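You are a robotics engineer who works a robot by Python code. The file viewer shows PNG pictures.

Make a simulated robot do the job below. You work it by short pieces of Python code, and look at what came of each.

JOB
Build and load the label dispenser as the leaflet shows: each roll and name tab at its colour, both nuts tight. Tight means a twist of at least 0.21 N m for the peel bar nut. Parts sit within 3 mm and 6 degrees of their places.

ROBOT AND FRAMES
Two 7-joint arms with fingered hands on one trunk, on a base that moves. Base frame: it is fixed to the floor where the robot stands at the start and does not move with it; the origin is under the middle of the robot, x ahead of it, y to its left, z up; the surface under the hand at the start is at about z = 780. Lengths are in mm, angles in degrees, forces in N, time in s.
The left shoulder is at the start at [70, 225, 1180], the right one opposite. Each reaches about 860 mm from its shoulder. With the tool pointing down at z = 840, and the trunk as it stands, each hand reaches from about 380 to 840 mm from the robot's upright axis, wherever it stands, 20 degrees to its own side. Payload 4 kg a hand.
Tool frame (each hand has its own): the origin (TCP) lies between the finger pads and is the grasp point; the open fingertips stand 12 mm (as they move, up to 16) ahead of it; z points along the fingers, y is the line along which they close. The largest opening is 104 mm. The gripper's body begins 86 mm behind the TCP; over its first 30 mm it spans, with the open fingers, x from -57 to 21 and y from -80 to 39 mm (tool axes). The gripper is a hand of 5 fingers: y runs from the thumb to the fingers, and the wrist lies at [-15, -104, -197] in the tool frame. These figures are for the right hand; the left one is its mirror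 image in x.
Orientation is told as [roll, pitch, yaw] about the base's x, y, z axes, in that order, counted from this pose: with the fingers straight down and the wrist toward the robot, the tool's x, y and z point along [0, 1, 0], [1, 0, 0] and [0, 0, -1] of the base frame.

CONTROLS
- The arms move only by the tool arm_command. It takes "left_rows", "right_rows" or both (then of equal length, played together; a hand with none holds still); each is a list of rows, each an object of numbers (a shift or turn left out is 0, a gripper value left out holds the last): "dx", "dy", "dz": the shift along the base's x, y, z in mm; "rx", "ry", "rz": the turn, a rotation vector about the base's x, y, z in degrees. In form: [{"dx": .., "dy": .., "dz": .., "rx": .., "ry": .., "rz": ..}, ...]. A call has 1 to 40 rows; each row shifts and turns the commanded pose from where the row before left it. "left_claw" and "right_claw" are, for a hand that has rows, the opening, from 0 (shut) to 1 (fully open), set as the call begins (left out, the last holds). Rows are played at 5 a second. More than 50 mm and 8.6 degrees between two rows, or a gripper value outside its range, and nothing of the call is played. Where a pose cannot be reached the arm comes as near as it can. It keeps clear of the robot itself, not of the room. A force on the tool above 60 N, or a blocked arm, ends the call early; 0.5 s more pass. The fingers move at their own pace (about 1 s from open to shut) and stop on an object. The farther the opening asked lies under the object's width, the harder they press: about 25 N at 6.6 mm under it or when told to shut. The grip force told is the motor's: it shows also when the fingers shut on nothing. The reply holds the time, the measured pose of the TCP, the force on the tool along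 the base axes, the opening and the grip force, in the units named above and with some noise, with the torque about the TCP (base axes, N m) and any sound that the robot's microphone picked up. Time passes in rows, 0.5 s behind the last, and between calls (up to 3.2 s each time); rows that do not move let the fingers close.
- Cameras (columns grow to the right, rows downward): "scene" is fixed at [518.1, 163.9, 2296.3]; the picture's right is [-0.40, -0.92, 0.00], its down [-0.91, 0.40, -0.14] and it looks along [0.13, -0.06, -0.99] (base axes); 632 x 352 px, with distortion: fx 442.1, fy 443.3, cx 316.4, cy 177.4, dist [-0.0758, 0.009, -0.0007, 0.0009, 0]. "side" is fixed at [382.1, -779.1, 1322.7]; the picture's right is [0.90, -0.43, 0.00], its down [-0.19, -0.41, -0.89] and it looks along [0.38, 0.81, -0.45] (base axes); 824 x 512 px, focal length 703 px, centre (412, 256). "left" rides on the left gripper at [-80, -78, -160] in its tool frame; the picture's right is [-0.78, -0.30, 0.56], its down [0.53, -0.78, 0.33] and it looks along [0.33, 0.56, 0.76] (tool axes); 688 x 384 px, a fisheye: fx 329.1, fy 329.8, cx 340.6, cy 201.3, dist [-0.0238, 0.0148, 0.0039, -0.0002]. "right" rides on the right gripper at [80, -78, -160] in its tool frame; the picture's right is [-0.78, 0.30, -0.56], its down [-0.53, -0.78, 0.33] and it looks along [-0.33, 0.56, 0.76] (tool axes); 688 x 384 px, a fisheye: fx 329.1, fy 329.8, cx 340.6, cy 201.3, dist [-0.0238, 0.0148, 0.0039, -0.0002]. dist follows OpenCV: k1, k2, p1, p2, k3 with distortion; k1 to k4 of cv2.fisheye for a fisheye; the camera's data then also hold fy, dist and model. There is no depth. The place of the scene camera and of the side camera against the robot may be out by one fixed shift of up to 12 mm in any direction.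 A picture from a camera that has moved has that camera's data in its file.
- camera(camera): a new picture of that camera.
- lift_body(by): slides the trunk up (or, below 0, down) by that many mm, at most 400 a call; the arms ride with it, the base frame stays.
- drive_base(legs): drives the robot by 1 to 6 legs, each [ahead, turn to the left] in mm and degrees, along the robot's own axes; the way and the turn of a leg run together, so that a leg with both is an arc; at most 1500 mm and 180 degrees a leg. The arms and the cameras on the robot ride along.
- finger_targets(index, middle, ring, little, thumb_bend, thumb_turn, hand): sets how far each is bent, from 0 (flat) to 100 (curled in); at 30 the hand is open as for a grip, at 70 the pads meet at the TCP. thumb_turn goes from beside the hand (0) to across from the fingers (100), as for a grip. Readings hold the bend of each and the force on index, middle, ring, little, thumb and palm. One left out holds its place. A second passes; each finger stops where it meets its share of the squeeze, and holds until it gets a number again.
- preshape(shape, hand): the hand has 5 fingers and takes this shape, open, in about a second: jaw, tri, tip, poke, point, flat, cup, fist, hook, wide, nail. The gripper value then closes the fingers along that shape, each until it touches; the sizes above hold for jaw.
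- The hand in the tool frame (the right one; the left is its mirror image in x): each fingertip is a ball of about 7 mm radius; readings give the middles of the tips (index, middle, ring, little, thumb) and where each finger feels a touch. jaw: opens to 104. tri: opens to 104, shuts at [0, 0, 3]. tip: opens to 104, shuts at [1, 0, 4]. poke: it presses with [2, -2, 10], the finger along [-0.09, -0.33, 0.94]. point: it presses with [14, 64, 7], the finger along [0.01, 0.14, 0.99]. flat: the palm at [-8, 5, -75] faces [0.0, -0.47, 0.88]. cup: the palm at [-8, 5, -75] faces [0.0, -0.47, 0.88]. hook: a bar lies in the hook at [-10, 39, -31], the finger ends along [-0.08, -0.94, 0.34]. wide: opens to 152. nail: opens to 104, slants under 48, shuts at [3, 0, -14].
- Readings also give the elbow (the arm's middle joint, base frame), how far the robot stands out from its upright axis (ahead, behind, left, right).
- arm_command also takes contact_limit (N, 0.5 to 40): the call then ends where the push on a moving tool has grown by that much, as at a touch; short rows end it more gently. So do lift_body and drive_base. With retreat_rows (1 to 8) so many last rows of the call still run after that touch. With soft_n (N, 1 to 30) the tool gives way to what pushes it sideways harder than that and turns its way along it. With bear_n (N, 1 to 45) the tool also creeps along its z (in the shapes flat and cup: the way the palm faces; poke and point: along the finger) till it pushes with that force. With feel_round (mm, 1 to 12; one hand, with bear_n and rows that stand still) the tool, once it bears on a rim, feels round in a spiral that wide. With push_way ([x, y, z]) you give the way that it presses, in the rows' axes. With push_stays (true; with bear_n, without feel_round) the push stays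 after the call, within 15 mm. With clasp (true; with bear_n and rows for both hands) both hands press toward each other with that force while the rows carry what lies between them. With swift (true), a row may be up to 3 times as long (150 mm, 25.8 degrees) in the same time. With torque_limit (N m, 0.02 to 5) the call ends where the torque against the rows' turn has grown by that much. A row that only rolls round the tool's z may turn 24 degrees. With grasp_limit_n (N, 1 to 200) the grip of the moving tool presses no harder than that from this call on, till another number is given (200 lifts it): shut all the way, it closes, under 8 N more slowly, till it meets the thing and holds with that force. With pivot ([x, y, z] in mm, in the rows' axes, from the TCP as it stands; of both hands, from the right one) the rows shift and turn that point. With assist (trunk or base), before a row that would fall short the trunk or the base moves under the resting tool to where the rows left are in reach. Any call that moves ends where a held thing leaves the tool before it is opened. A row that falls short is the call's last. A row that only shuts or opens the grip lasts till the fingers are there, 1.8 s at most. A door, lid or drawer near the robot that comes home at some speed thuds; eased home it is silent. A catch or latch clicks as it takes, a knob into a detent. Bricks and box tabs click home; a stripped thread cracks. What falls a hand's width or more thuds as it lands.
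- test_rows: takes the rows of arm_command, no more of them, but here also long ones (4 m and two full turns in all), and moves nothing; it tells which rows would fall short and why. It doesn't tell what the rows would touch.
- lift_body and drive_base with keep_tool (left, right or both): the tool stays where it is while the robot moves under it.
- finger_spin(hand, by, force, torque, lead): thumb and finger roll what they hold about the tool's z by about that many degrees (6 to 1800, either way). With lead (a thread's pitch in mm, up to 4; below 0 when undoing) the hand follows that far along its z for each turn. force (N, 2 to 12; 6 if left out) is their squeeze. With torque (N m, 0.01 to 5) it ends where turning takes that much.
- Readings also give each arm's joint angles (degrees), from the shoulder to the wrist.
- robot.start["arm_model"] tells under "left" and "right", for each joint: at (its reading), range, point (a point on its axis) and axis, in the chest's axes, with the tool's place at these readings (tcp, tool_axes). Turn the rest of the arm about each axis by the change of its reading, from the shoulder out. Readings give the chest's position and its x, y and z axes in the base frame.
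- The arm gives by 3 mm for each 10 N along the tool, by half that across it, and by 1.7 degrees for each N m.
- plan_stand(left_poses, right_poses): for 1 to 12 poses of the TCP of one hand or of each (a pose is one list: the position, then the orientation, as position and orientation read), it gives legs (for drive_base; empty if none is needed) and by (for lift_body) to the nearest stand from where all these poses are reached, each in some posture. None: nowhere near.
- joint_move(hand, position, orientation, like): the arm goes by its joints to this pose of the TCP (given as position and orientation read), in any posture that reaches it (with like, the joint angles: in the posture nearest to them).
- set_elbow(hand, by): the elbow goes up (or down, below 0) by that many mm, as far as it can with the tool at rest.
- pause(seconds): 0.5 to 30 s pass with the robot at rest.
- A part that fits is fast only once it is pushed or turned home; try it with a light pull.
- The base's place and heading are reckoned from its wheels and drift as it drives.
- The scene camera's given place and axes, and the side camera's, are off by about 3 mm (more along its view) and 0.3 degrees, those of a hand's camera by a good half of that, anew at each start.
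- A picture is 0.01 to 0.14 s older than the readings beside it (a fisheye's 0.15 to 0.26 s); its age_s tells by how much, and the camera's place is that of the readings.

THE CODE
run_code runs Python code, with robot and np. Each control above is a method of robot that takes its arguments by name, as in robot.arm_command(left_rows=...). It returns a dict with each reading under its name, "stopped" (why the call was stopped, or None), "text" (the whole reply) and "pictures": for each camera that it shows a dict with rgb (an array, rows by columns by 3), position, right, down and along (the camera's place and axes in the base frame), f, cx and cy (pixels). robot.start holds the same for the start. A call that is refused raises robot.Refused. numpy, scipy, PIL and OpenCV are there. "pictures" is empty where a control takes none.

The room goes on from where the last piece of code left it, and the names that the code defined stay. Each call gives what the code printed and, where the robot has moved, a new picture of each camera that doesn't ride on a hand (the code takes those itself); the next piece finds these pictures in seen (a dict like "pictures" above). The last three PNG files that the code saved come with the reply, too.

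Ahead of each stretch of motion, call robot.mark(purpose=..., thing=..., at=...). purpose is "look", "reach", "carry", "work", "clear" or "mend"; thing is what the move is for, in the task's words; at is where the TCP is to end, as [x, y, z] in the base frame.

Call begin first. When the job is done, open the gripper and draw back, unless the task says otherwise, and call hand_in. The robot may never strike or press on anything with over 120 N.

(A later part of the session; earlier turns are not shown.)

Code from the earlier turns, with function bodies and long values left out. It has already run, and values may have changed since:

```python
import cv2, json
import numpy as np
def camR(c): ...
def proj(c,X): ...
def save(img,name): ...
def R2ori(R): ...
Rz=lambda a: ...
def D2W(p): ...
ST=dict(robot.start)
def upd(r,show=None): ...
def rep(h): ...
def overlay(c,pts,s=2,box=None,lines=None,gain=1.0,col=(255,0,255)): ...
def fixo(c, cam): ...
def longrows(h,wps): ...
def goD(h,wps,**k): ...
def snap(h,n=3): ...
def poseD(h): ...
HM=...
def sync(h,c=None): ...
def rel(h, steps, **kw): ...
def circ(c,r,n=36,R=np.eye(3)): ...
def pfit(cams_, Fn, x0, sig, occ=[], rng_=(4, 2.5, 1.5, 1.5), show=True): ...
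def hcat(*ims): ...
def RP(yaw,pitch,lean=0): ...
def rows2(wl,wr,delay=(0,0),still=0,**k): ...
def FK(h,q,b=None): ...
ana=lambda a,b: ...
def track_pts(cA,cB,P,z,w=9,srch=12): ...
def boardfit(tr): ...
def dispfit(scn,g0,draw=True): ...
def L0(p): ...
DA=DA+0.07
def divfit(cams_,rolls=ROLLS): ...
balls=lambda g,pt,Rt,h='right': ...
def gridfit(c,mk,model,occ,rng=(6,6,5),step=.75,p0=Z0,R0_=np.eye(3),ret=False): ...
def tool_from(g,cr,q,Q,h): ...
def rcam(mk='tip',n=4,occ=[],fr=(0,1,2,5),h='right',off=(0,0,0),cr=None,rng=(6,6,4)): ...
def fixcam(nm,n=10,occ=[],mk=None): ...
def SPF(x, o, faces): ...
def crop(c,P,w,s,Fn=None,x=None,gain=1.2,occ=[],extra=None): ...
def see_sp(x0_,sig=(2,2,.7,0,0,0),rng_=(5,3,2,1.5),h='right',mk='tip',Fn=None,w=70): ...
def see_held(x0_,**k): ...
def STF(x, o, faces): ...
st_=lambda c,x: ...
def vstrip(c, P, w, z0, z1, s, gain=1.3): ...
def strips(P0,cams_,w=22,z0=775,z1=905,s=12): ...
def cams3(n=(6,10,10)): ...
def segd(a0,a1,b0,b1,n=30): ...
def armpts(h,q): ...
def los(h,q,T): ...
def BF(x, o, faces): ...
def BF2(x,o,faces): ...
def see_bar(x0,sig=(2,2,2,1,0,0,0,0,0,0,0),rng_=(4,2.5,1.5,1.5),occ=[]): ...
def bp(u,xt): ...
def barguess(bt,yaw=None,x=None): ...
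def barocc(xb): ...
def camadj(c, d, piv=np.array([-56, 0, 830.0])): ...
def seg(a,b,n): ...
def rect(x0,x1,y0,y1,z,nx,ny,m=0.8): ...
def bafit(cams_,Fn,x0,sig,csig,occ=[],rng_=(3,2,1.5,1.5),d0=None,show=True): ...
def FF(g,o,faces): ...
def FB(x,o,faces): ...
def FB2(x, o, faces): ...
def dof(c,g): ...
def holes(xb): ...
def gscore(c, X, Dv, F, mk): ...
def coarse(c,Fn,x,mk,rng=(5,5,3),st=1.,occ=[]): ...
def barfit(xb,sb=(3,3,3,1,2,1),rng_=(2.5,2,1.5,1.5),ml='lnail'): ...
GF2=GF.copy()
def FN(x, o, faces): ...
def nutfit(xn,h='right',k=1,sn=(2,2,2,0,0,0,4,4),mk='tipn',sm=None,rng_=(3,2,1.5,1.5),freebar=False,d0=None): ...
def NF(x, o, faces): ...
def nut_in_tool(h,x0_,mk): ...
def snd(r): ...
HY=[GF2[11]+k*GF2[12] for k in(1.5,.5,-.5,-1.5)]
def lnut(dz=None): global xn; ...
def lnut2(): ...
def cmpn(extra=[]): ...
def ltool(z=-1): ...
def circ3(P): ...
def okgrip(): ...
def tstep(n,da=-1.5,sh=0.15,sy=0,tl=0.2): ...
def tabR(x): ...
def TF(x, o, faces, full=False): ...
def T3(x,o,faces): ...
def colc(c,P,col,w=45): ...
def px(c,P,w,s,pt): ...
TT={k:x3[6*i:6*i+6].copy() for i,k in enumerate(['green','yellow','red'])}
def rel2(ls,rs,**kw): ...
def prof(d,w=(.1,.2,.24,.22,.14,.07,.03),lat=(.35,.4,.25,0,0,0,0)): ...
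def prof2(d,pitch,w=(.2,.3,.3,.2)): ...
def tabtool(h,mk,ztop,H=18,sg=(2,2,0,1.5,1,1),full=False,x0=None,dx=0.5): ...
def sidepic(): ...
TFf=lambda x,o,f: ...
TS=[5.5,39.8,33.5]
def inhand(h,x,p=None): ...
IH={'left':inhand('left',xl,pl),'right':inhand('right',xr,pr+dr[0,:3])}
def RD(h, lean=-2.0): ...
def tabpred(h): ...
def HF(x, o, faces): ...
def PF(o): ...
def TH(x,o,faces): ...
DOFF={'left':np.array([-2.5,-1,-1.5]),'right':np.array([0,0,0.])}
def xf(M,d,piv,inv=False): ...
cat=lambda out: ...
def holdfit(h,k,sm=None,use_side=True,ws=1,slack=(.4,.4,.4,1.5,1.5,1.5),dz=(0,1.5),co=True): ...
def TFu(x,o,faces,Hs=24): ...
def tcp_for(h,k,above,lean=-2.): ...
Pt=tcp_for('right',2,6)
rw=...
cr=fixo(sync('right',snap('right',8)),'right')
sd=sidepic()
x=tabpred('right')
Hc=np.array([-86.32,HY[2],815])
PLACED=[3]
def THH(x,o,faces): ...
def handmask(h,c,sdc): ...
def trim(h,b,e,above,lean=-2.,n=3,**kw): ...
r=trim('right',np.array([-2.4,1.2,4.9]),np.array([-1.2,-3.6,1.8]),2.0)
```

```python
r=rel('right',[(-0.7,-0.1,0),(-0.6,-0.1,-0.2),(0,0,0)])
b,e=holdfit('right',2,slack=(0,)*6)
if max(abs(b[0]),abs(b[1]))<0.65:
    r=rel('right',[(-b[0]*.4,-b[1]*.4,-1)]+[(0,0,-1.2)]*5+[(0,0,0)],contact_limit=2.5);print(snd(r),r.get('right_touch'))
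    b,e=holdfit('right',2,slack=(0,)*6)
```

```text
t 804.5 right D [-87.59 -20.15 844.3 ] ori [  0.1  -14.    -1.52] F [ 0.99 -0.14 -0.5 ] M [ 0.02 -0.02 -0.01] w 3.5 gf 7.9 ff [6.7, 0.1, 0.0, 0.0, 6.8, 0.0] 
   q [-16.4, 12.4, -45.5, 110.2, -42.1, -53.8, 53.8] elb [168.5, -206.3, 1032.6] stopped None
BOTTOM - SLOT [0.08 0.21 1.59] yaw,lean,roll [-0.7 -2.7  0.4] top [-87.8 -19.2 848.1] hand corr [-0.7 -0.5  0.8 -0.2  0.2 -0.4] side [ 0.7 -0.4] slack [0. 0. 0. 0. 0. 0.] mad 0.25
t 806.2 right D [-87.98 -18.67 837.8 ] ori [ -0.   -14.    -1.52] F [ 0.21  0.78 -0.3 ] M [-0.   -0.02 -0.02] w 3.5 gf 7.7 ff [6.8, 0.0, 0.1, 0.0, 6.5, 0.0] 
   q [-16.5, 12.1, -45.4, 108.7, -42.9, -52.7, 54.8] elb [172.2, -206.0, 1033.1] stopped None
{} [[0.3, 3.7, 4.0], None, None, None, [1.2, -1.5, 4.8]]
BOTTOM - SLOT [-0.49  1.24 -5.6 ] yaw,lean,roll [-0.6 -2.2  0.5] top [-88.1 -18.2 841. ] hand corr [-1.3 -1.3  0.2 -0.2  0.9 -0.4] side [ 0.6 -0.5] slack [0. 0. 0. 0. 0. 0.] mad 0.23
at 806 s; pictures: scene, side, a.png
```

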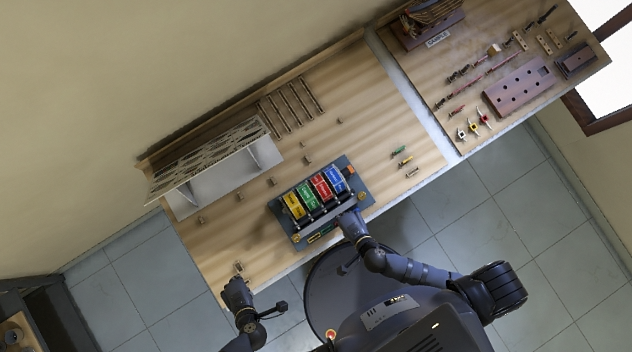

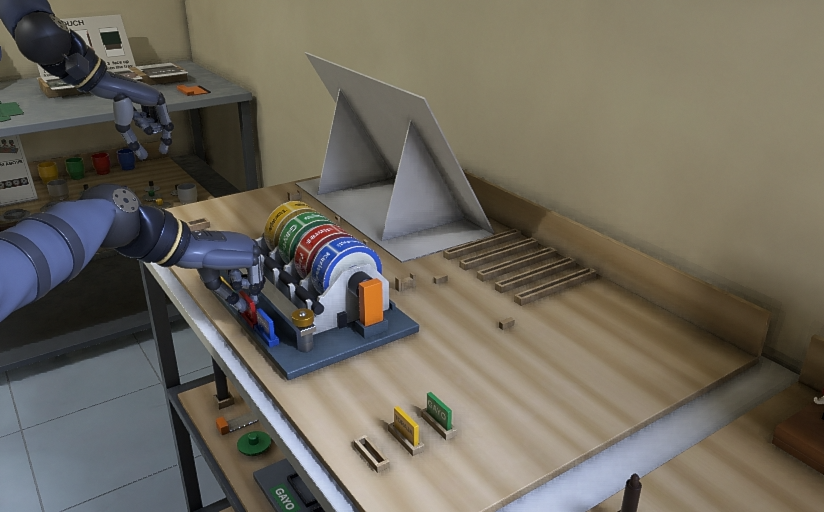

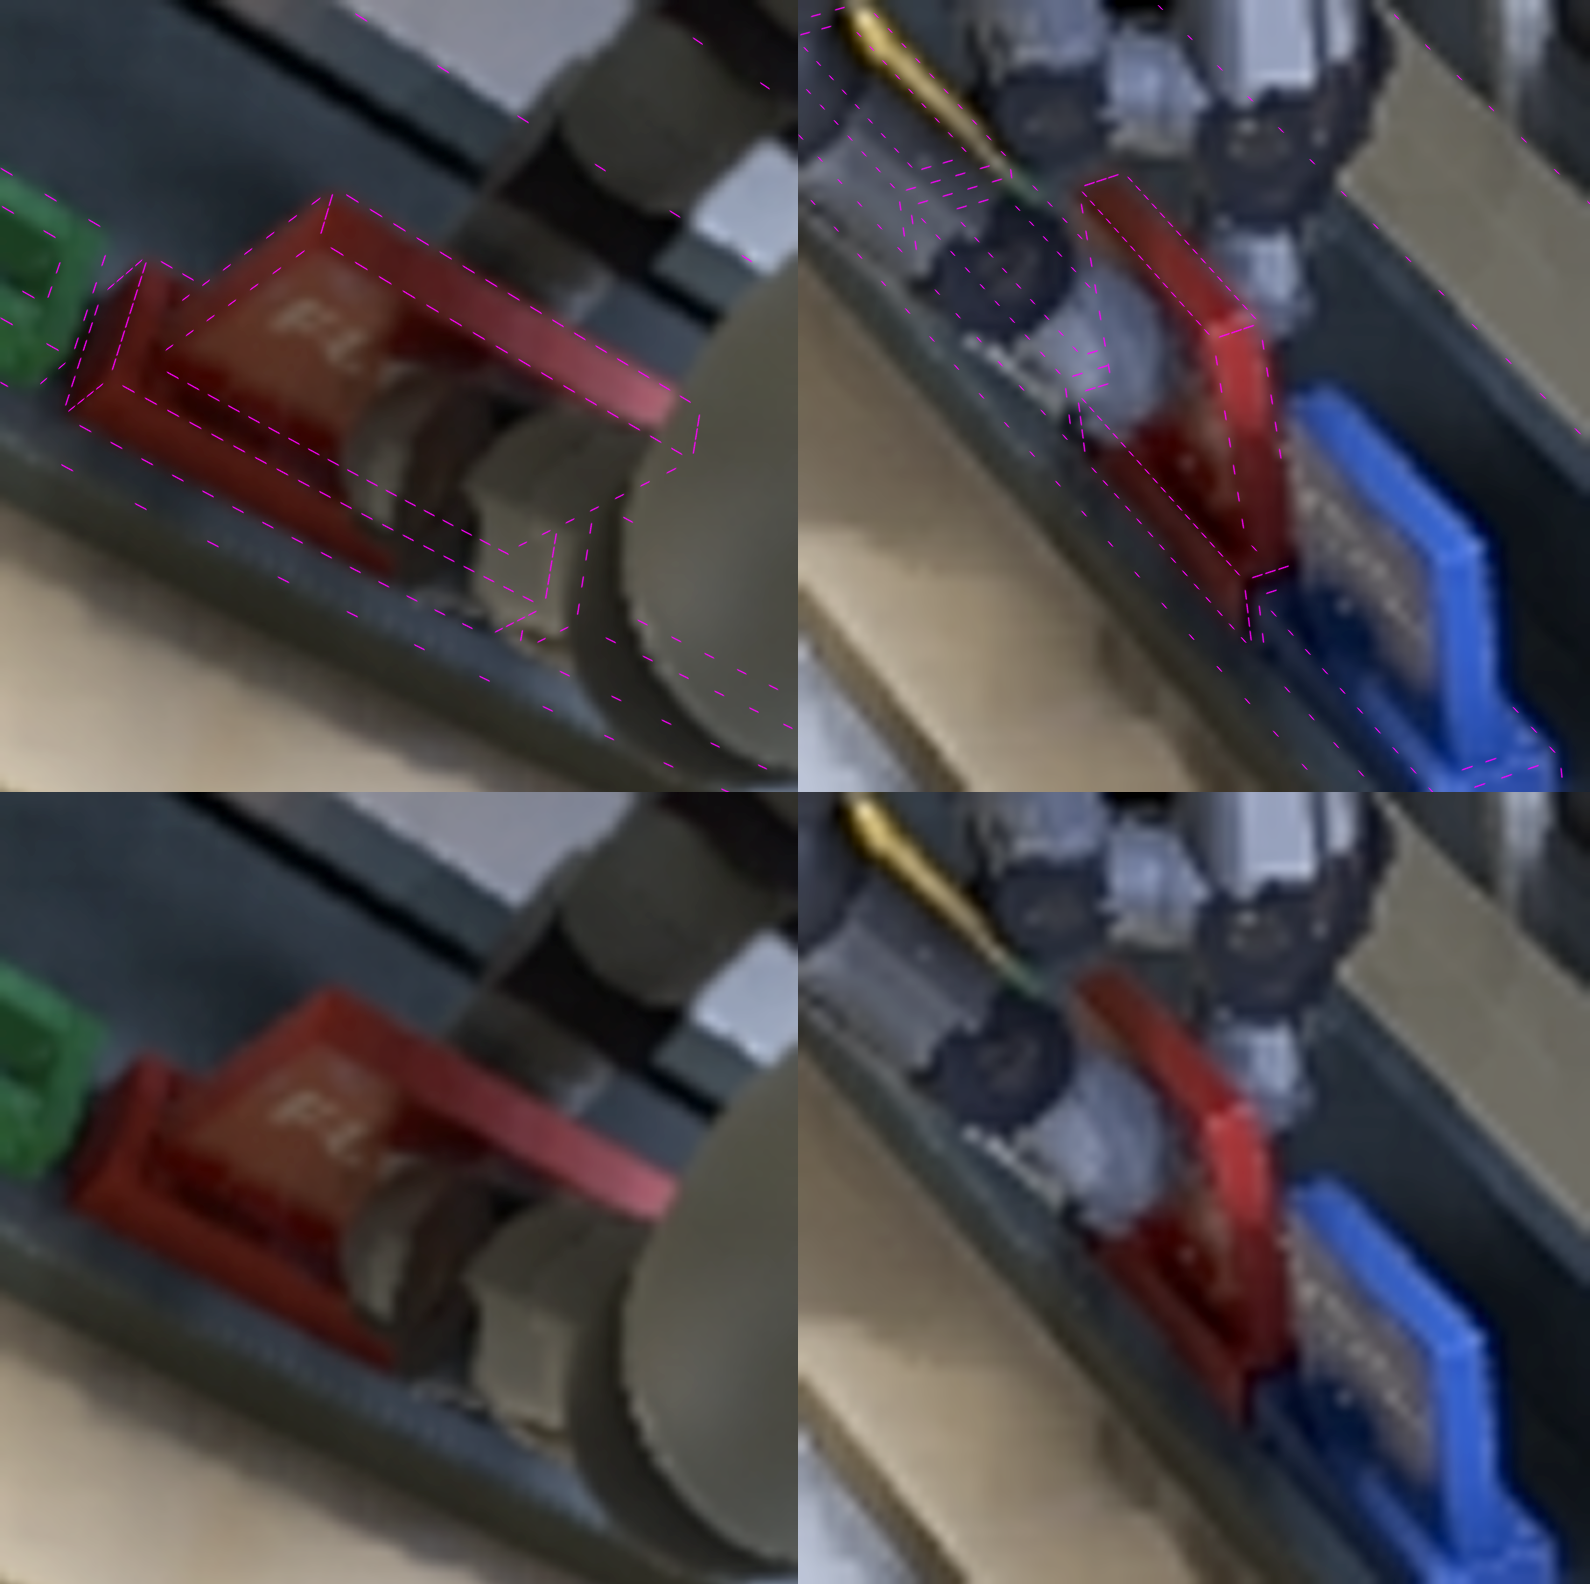

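```python
r=rel('right',[(0,-0.2,-1.2)]*2+[(0,0,-1)]*3+[(0,0,0)],contact_limit=2.5);print(snd(r),r.get('right_touch'))
THH.Hs=21;b,e=holdfit('right',2,slack=(0,)*6)
```

```text
t 807.9 right D [-86.84 -19.14 833.8 ] ori [  0.1  -14.    -1.52] F [-0.23 -0.88  1.3 ] M [ 0.01  0.01 -0.02] w 3.1 gf 8.2 ff [6.8, 0.0, 0.0, 0.0, 6.9, 0.0] 
   q [-16.4, 12.1, -45.2, 108.0, -43.0, -52.1, 55.2] elb [170.4, -206.6, 1028.6] stopped stopped in row 6 (right hand): the force on the tool changed by as much as was asked; the commanded pose now lies on the row's line, as far along as the tool got
{} [[1.2, 3.8, 1.8], None, None, None, [1.0, -3.1, 4.5]]
BOTTOM - SLOT [ 0.07  0.59 -9.31] yaw,lean,roll [-0.6 -2.6  0.5] top [-87.8 -18.9 837.2] hand corr [-1.4 -0.6 -0.2 -0.2  0.5 -0.4] side [ 0.7 -0.5] slack [0. 0. 0. 0. 0. 0.] mad 0.29
at 808 s; pictures: scene, side, a.png
```

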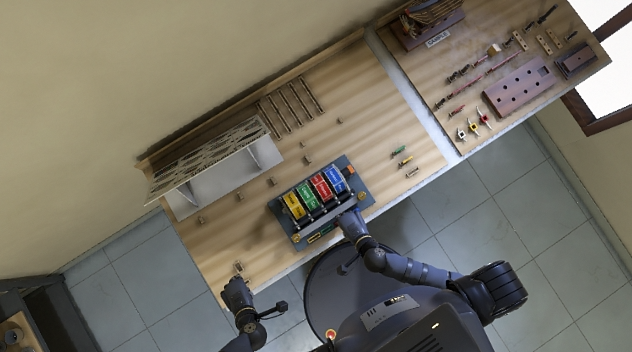

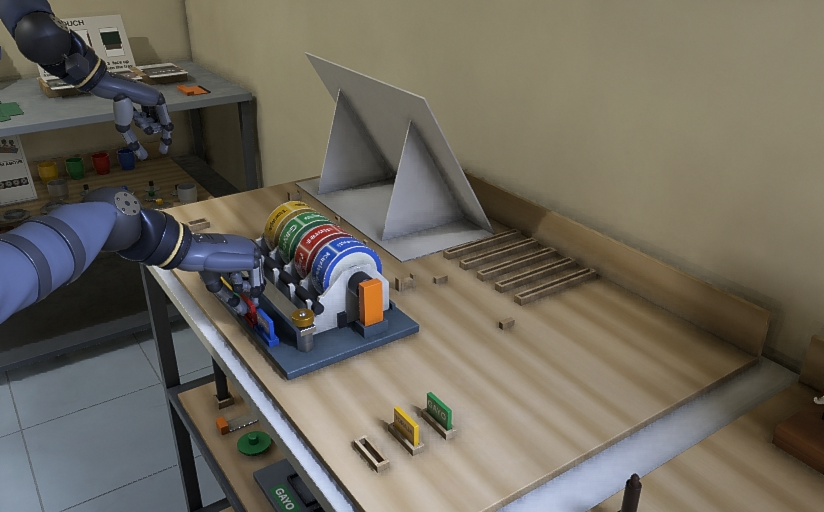

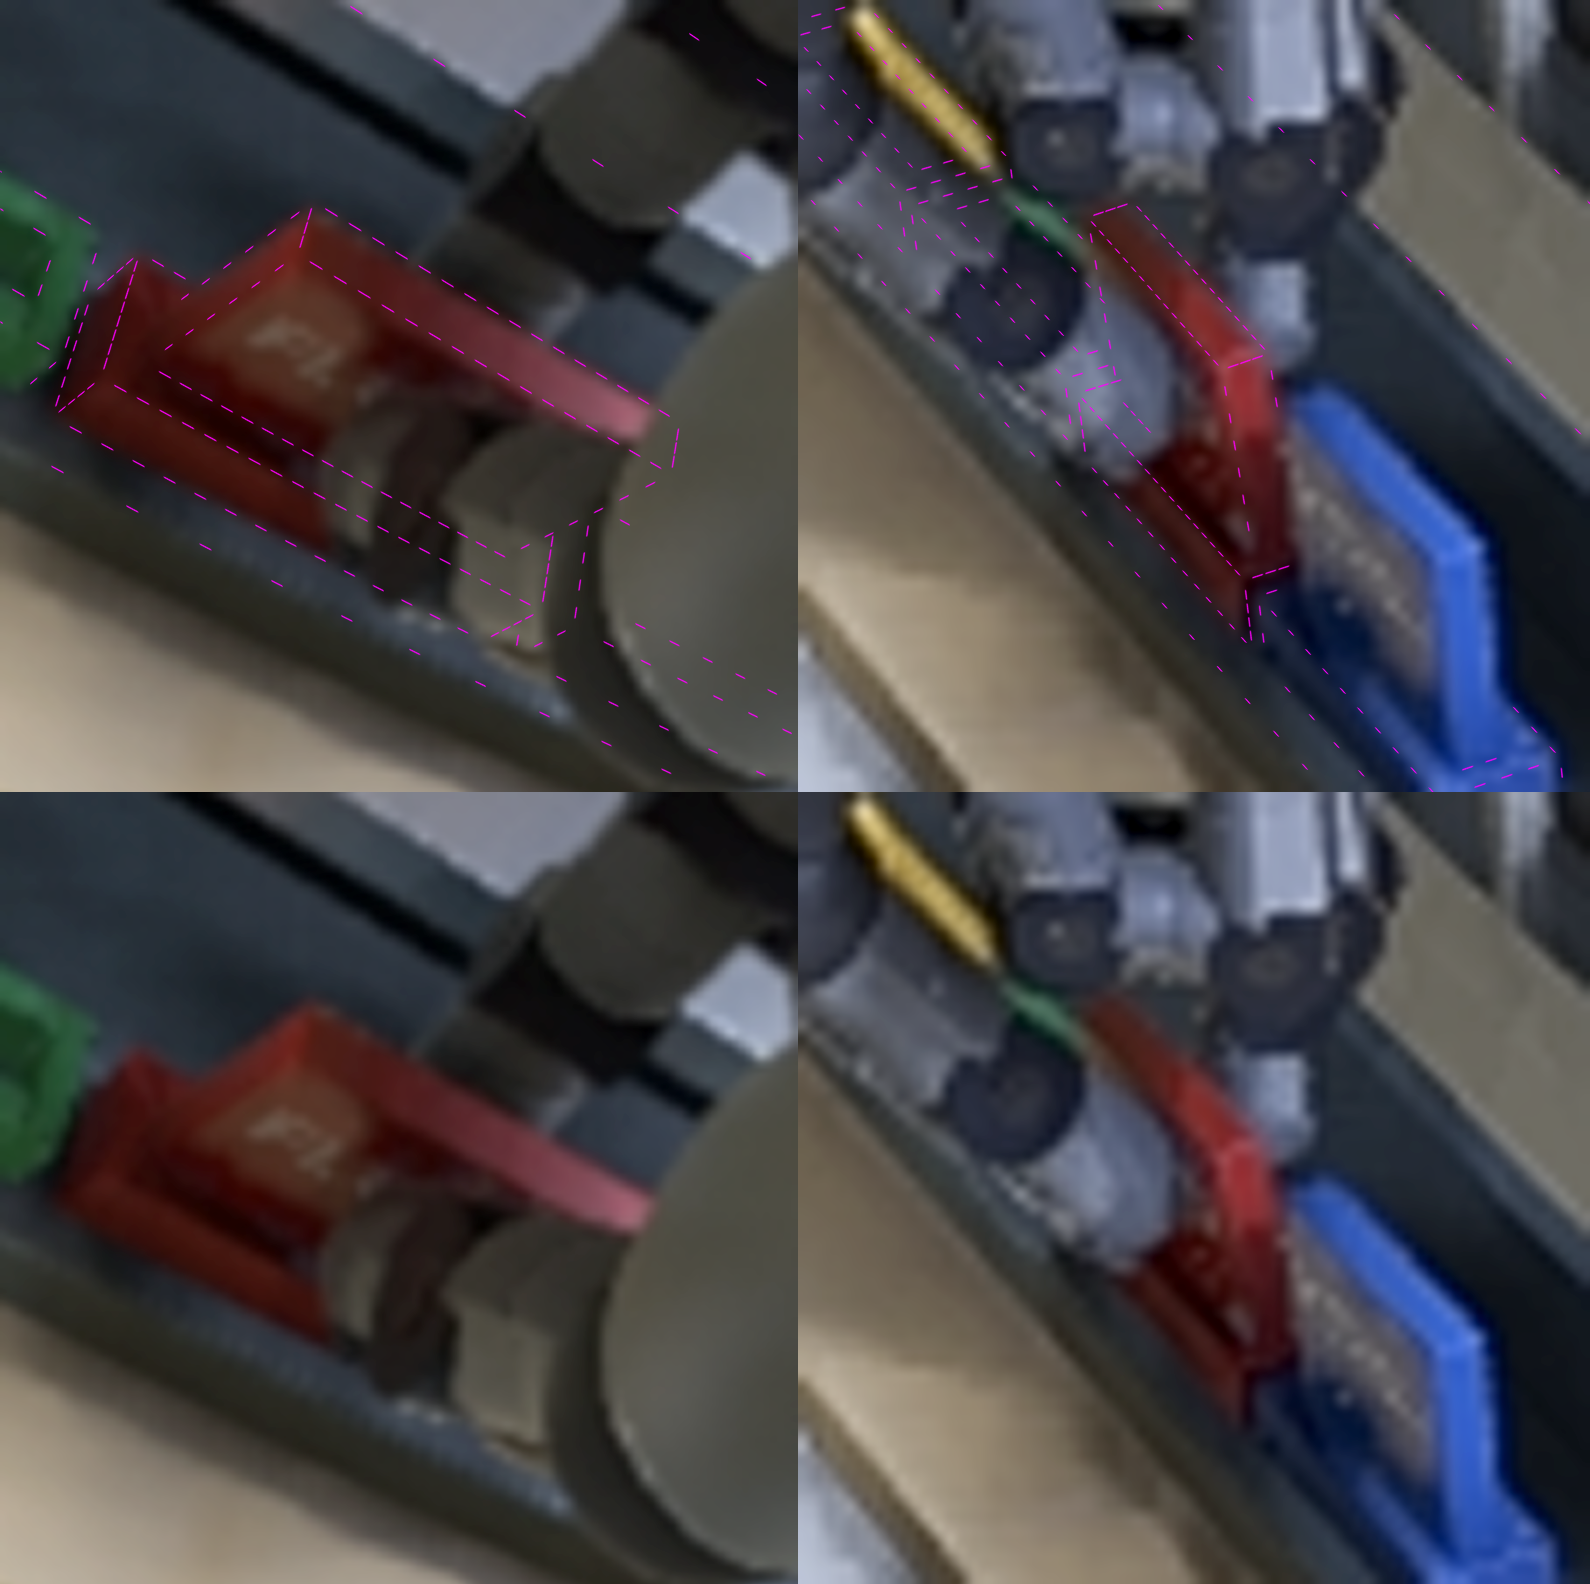

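```python
PLACED=[3,2];OUT=[(-1,0,0),(-1.2,0,0.3),(-0.3,0,2),(0,0,6),(0,0,10)]
robot.mark(purpose='clear',thing='red name tab',at=D2W([-89,-19,880]).tolist())
r=rel('right',OUT,claw=0.17);print(snd(r))
def topick(col):
    T=TT[col];robot.mark(purpose='reach',thing=col+' name tab',at=D2W([T[0]+.3,-324.3,819.5]).tolist());p,R=poseD('right')
    r=goD('right',[([p[0],p[1]-6,885],None,22),([-85,-180,890],RP(0,13),45),([T[0],-318,872],RP(0,13),40),([T[0]+.3,-324.3,840],RP(0,13),14)],claw=0.22,still=2);print(snd(r))
    return meas(col)
def meas(col):
    T=TT[col];c=fixo(sync('right',snap('right',8)),'right');p,R=poseD('right');x0=np.r_[T[:2],821.8,T[3:],5.5,39.8,18]
    _,d=coarse(c,TF,x0,HM['tip23'],rng=(4,4,0));x0[:3]-=d
    x=pfit([(c,HM['tip23'],1)],TF,x0,(2,2,0,1,1,.5,0,0,0),rng_=(3,2,1.5,1.5));print('TCP',p,'D off',x[:3]-p)
    save(hcat(crop(c,x[:3]-[0,0,10],57,7,TF,x,extra=balls(c,p,R,'right')),crop(sidepic(),x[:3]+[0,0,10],57,7)),'a.png');return x[:3]-p
off=topick('yellow')
```

```text
t 809.3 right D [-90.7  -18.58 850.6 ] ori [  0.1  -14.    -1.52] F [ 1.14 -0.47  0.5 ] M [-0.02  0.    0.  ] w 17.8 gf 0.0 ff [0.0, 0.1, 0.0, 0.0, 0.0, 0.1] 
   q [-17.1, 12.2, -45.5, 111.6, -42.1, -54.5, 52.9] elb [167.6, -206.0, 1033.3] stopped None
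{}
t 812.5 right D [ -33.09 -325.25  840.7 ] ori [ -0.1  -13.3   -0.22] F [-0.4   0.06 -0.2 ] M [ 0.02 -0.    0.  ] w 22.6 gf 0.1 ff [0.0, 0.0, 0.1, 0.0, 0.0, 0.0] 
   q [-11.7, 51.2, -25.6, 103.2, 1.1, -25.8, 49.7] elb [225.1, -403.3, 1139.4] stopped None
{}
pfit [ -34.38 -323.99  821.8    -0.29   -0.94   -1.03    5.5    39.8    18.  ] n [43] mad 0.12
TCP [ -34.79 -324.63  838.88] D off [  0.41   0.64 -17.08]
at 813 s; pictures: scene, side, a.png
```

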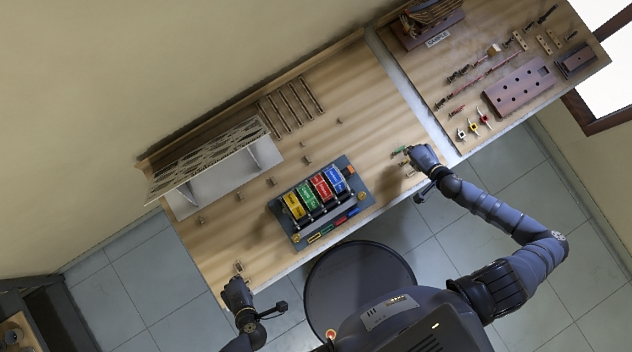

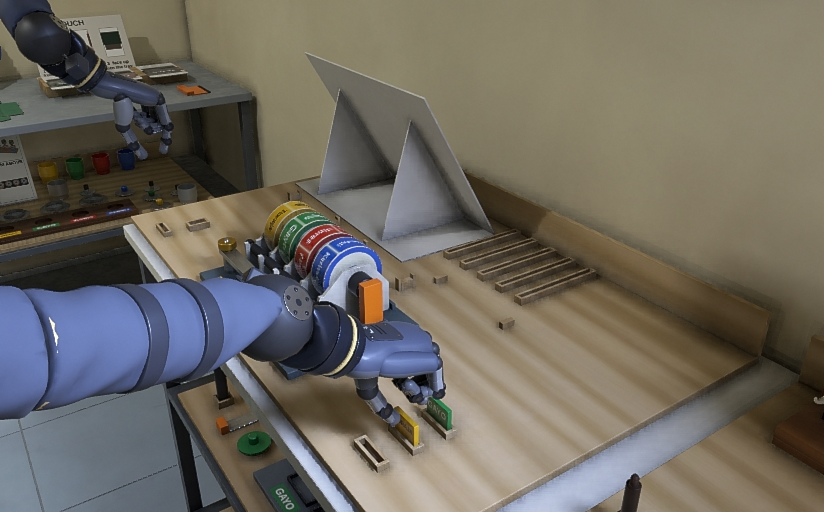

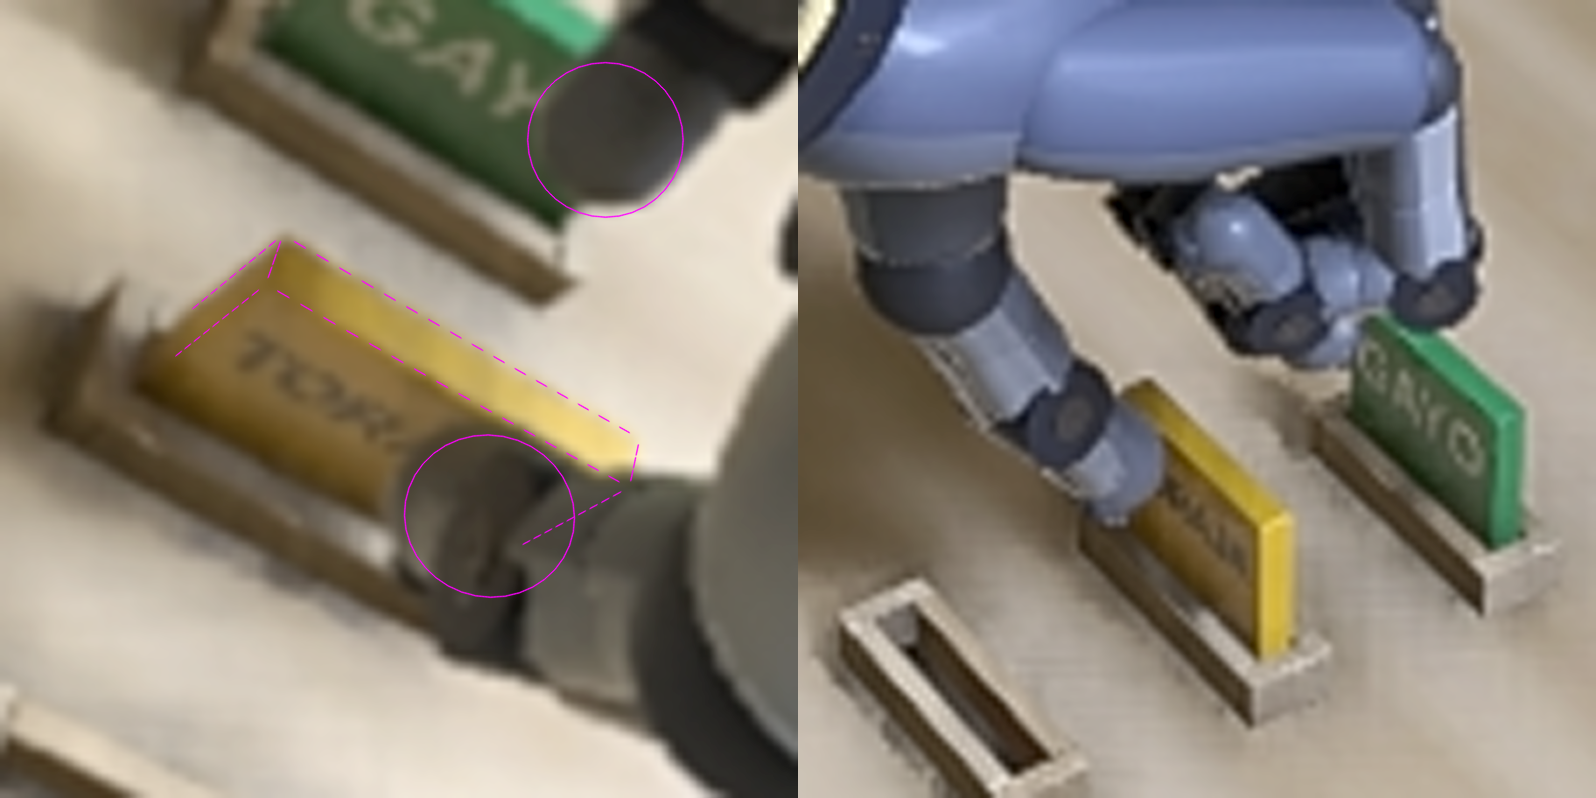

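```python
def down(off):
    d=np.array(off)-[1.7,0.8,3.0];r=rel('right',prof(d,w=(.16,.26,.26,.18,.1,.04),lat=(.5,.5,0,0,0,0))+[(0,0,0)]);print(snd(r))
down(off);off=meas('yellow')
```

```text
t 814.2 right D [ -34.46 -324.95  820.5 ] ori [ -0.1  -13.3   -0.22] F [-0.21  0.64 -0.1 ] M [-0.02 -0.01 -0.01] w 22.6 gf 0.0 ff [0.0, 0.1, 0.0, 0.1, 0.1, 0.1] 
   q [-11.5, 48.6, -25.9, 99.4, -0.6, -23.2, 49.0] elb [226.7, -389.5, 1123.1] stopped None
{}
pfit [ -34.03 -324.9   821.8    -0.95   -0.9    -1.07    5.5    39.8    18.  ] n [52] mad 0.13
TCP [ -36.95 -325.01  819.51] D off [2.92 0.12 2.29]
at 814 s; pictures: scene, side, a.png
```

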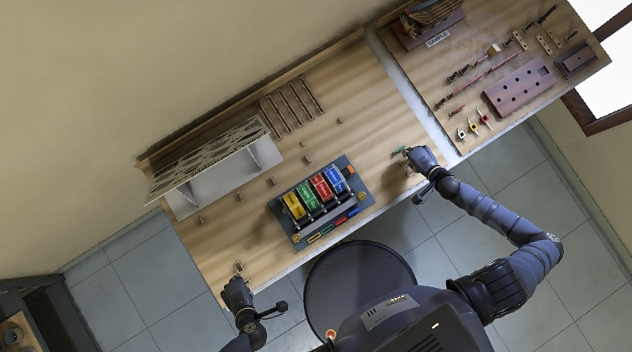

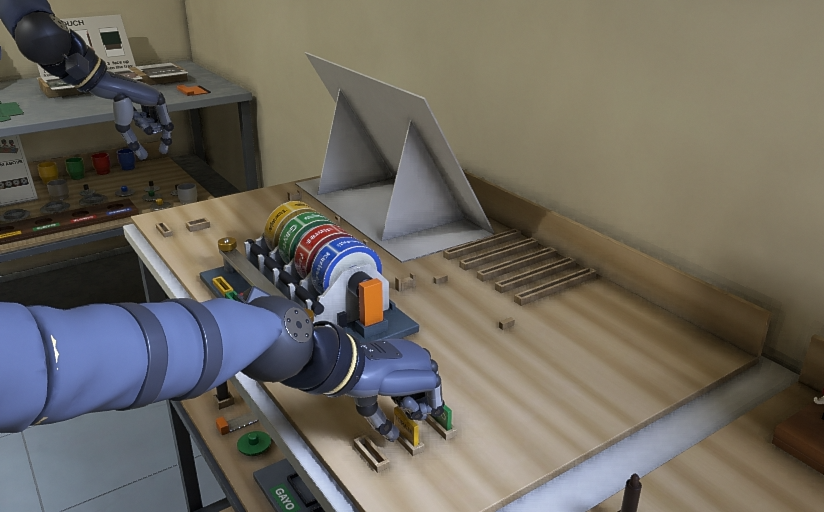

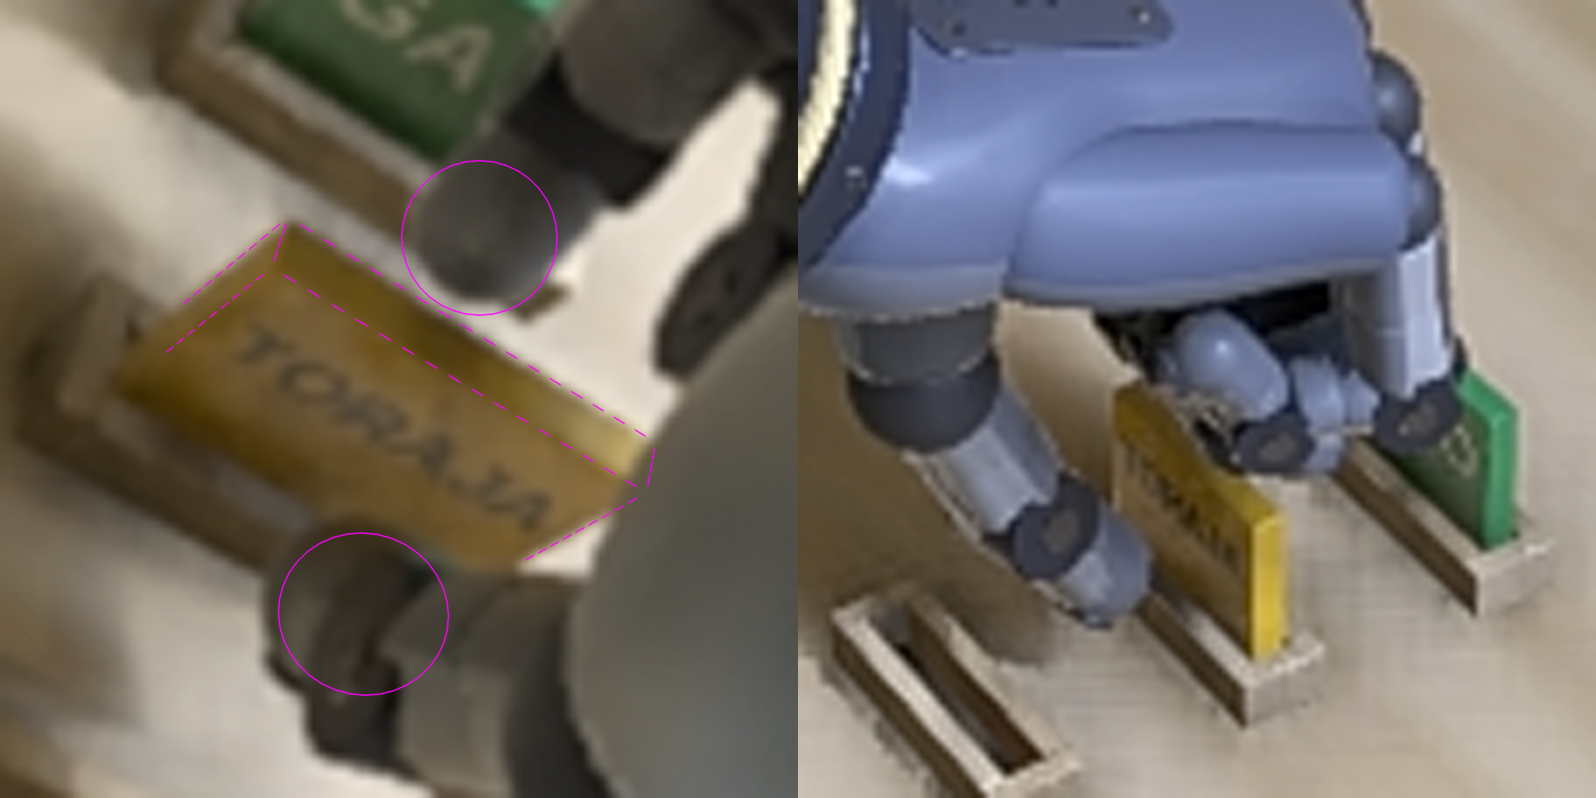

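```python
def grab(col,k,dx=0):
    r=rel('right',[(dx,0,0)]+[(0,0,0)]*4,claw=0,grasp_limit_n=8);print(snd(r),r.get('right_mean force'),ST['right_fingertips'][0],ST['right_fingertips'][4])
    f=ST['right_finger forces']
    if min(f[0],f[4])<4: print('no grip');return
    robot.mark(purpose='carry',thing=col+' name tab',at=D2W([-87.5,HY[k],833.5]).tolist())
    r=rel('right',[(0,0,2),(0,0,4),(0,0,7),(0,0,9),(0,0,9),(0,0,5)]);print(snd(r))
    return ihfit()
def ihfit():
    sd=sidepic();cr=fixo(sync('right',snap('right',8)),'right');pr,R=poseD('right')
    U=[proj(sd,D2W(circ(pr+R@np.array(q),r_,R=Rz(-DA)@camR(sd).T))) for q,r_ in [([0,-9,3],9.5),([0,-24,-11],11),([-10,-3,-32],11),([-25,-3,-35],11),([0,-45,-45],14)]]
    sm=cv2.convexHull(np.vstack(U).astype(np.float32))[:,0]
    x0=np.r_[pr+[2,0.5,3],0,-1,0,TS];_,d=coarse(cr,TFf,x0,HM['rtab2'],rng=(3,3,0));x0[:3]-=d
    x,g,d=bafit([(cr,HM['rtab2'],1),(sd,sm,1)],TFf,x0,(3,3,3,4,4,4,0,0,0),[[2,2,0,0,0,0],[0,0,0,0,0,0]],rng_=(4,3,2,1.5,1.5))
    IH['right']=inhand('right',x,pr+d[0,:3]);print('D off',x[:3]-pr-d[0,:3],'tool',IH['right'][0])
    save(hcat(crop(g[0],pr-[0,0,10],50,8,TFf,x),crop(g[1],pr-[0,0,10],50,8,TFf,x)),'a.png');return x
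x=grab('yellow',0,0.3)
```

```text
t 816.3 right D [ -34.55 -324.84  820.8 ] ori [ -0.1  -13.3   -0.22] F [-0.07 -0.49  0.  ] M [ 0.01 -0.   -0.03] w 1.2 gf 7.5 ff [7.2, 0.1, 0.1, 0.0, 8.0, 0.0] 
   q [-11.5, 48.6, -25.9, 99.5, -0.6, -23.3, 49.0] elb [226.7, -389.5, 1123.1] stopped None
{} [-0.55, -0.08, 0.01] [2.4, 7.7, 3.4] [-0.8, -8.7, 3.1]
t 818.0 right D [ -34.15 -326.31  856.2 ] ori [ -0.1  -13.3   -0.22] F [-0.41 -0.75  0.8 ] M [ 0.   -0.04  0.03] w 1.5 gf 8.0 ff [7.8, 0.0, 0.0, 0.1, 7.9, 0.0] 
   q [-11.8, 54.3, -26.0, 106.3, 1.2, -27.5, 52.4] elb [231.3, -411.3, 1145.7] stopped None
{}
ba [ -33.92 -325.29  859.14    1.12   -3.09   -1.07    5.5    39.8    33.5 ] n [58, 43] mad 0.12 
 cams [[-1.08, -0.14, 0.0, 0.0, 0.0, 0.0], [0.0, 0.0, 0.0, 0.0, 0.0, 0.0]]
D off [2.66 0.73 3.4 ] tool [ 0.74  3.37 -2.7 ]
at 818 s; pictures: scene, side, a.png
```

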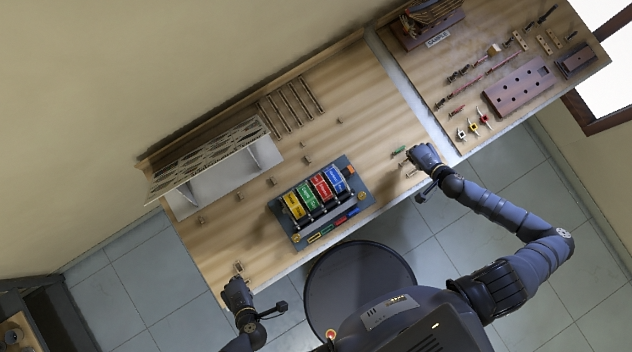

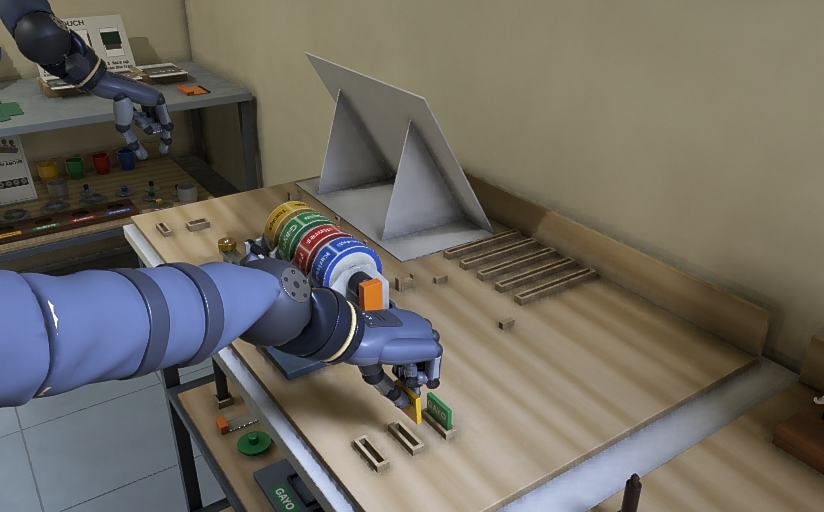

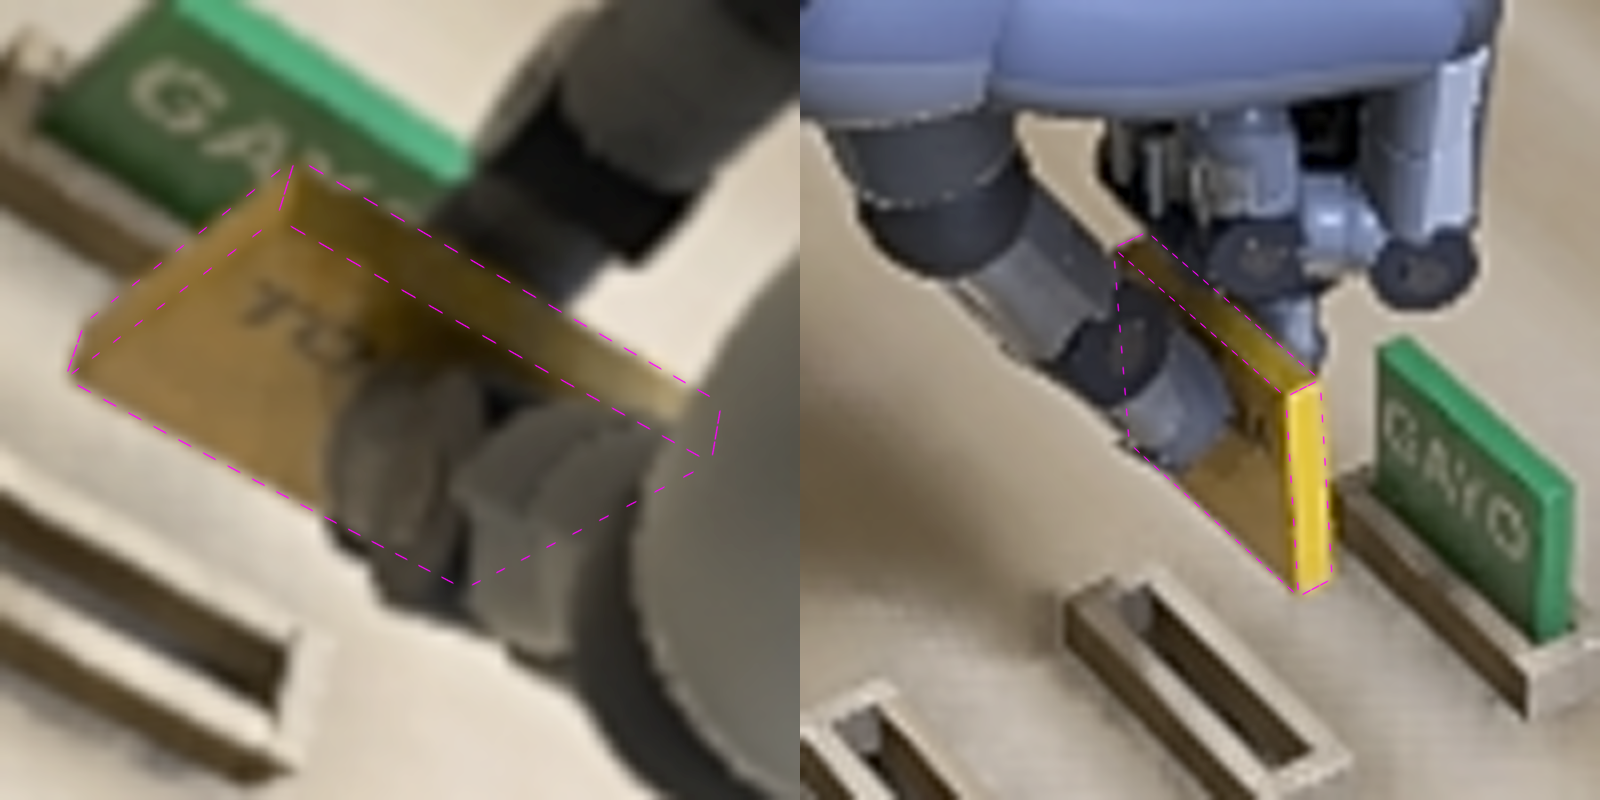

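```python
def debias(x):
    p,R=poseD('right');x=x.copy();x[3:6]+=[-0.5,-0.8,1.4];IH['right']=(IH['right'][0]+R.T@[-0.5,0.2,0.2],R.T@tabR(x))
def toslot(k,lean):
    Pt=tcp_for('right',k,5.5,lean);R=RD('right',lean);print(Pt,R2ori(Rz(-DA)@R));p,_=poseD('right')
    wps=[([p[0]-3,p[1]+10,878],None,20),([-90,-190,892],R,45),([Pt[0]-1,Pt[1]-10,888],R,45),([Pt[0],Pt[1],872],R,14),(Pt,R,10)]
    t=robot.test_rows(right_rows=longrows('right',[(D2W(a[0]),a[1]) for a in wps]))['text'].split('\nright fingertips')[0];print(t)
    if not t.startswith('every row'): return
    r=goD('right',wps,still=2);print(snd(r))
    THH.Hs=40;b,e=holdfit('right',k,slack=(.3,.3,0,1,1,1),use_side=False);return holdfit('right',k,slack=(.3,.3,.3,1,1,1))
debias(x);res=toslot(0,-3.3)
```

```text
[-88.56  85.22 848.96] [ -0.37 -12.7   -0.64]
Traceback (most recent call last):
  File "code355", line 10, in <module>
    debias(x);res=toslot(0,-3.3)
                  ~~~~~~^^^^^^^^
  File "code355", line 6, in toslot
    t=robot.test_rows(right_rows=longrows('right',[(D2W(a[0]),a[1]) for a in wps]))['text'].split('\nright fingertips')[0];print(t)
                                 ~~~~~~~~^^^^^^^^^^^^^^^^^^^^^^^^^^^^^^^^^^^^^^^^^
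  File "code24", line 4, in longrows
    p,R=pose(h);return torows(p,R,[(np.array(a,float),b) for a,b in wps])
                       ~~~~~~^^^^^^^^^^^^^^^^^^^^^^^^^^^^^^^^^^^^^^^^^^^^
  File "code14", line 31, in torows
    d=q-p;r=np.degrees(Rot.from_matrix(Q@R.T).as_rotvec());rows.append(dict(zip(['dx','dy','dz','rx','ry','rz'],[round(float(a),3) for a in (*d,*r)])));p,R=q,Q
                                       ~^~~~
ValueError: matmul: Input operand 0 does not have enough dimensions (has 0, gufunc core with signature (n?,k),(k,m?)->(n?,m?) requires 1)
at 818 s; pictures: none, as the robot has not moved
```

```python
def toslot(k,lean):
    Pt=tcp_for('right',k,5.5,lean);R=RD('right',lean);print(Pt,R2ori(Rz(-DA)@R));p,_=poseD('right')
    wps=[([p[0]-3,p[1]+10,878],R,20),([-90,-190,892],R,45),([Pt[0]-1,Pt[1]-10,888],R,45),([Pt[0],Pt[1],872],R,14),(Pt,R,10)]
    t=robot.test_rows(right_rows=longrows('right',[(D2W(a[0]),a[1]) for a in wps]))['text'].split('\nright fingertips')[0];print(t)
    if not t.startswith('every row'): return
    r=goD('right',wps,still=2);print(snd(r))
    THH.Hs=40;b,e=holdfit('right',k,slack=(.3,.3,0,1,1,1),use_side=False);return holdfit('right',k,slack=(.3,.3,.3,1,1,1))
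res=toslot(0,-3.5)
```

```text
[-88.66  85.22 848.95] [ -0.36 -12.9   -0.64]
every row is in reach
t 821.7 right D [-86.73  85.24 849.5 ] ori [ -0.2  -12.6   -0.52] F [-0.38 -0.55  0.4 ] M [-0.02 -0.03 -0.02] w 1.5 gf 8.0 ff [7.5, 0.0, 0.0, 0.1, 7.5, 0.0] 
   q [-10.3, 0.5, -56.6, 99.7, -48.7, -62.5, 57.7] elb [199.3, -136.8, 1019.0] stopped None
{}
BOTTOM - SLOT [ 1.79 -0.16  3.64] yaw,lean,roll [-0.1 -2.1  0.9] top [-85.8  85.3 850.2] hand corr [ 1.4 -0.5 -0.5 -0.5  0.5 -0.6] side [0. 0.] slack [ 0.  -0.2  0.   0.3  0.7  1.2] mad 0.33
BOTTOM - SLOT [0.34 0.54 5.84] yaw,lean,roll [-0.3 -2.9  0.6] top [-87.7  86.2 852.4] hand corr [ 1.3 -0.5 -0.4 -0.5  0.4 -0.6] side [ 0.5 -0.5] slack [-1.8  0.7  2.1  0.   0.1  0.9] mad 0.23
at 822 s; pictures: scene, side, a.png
```

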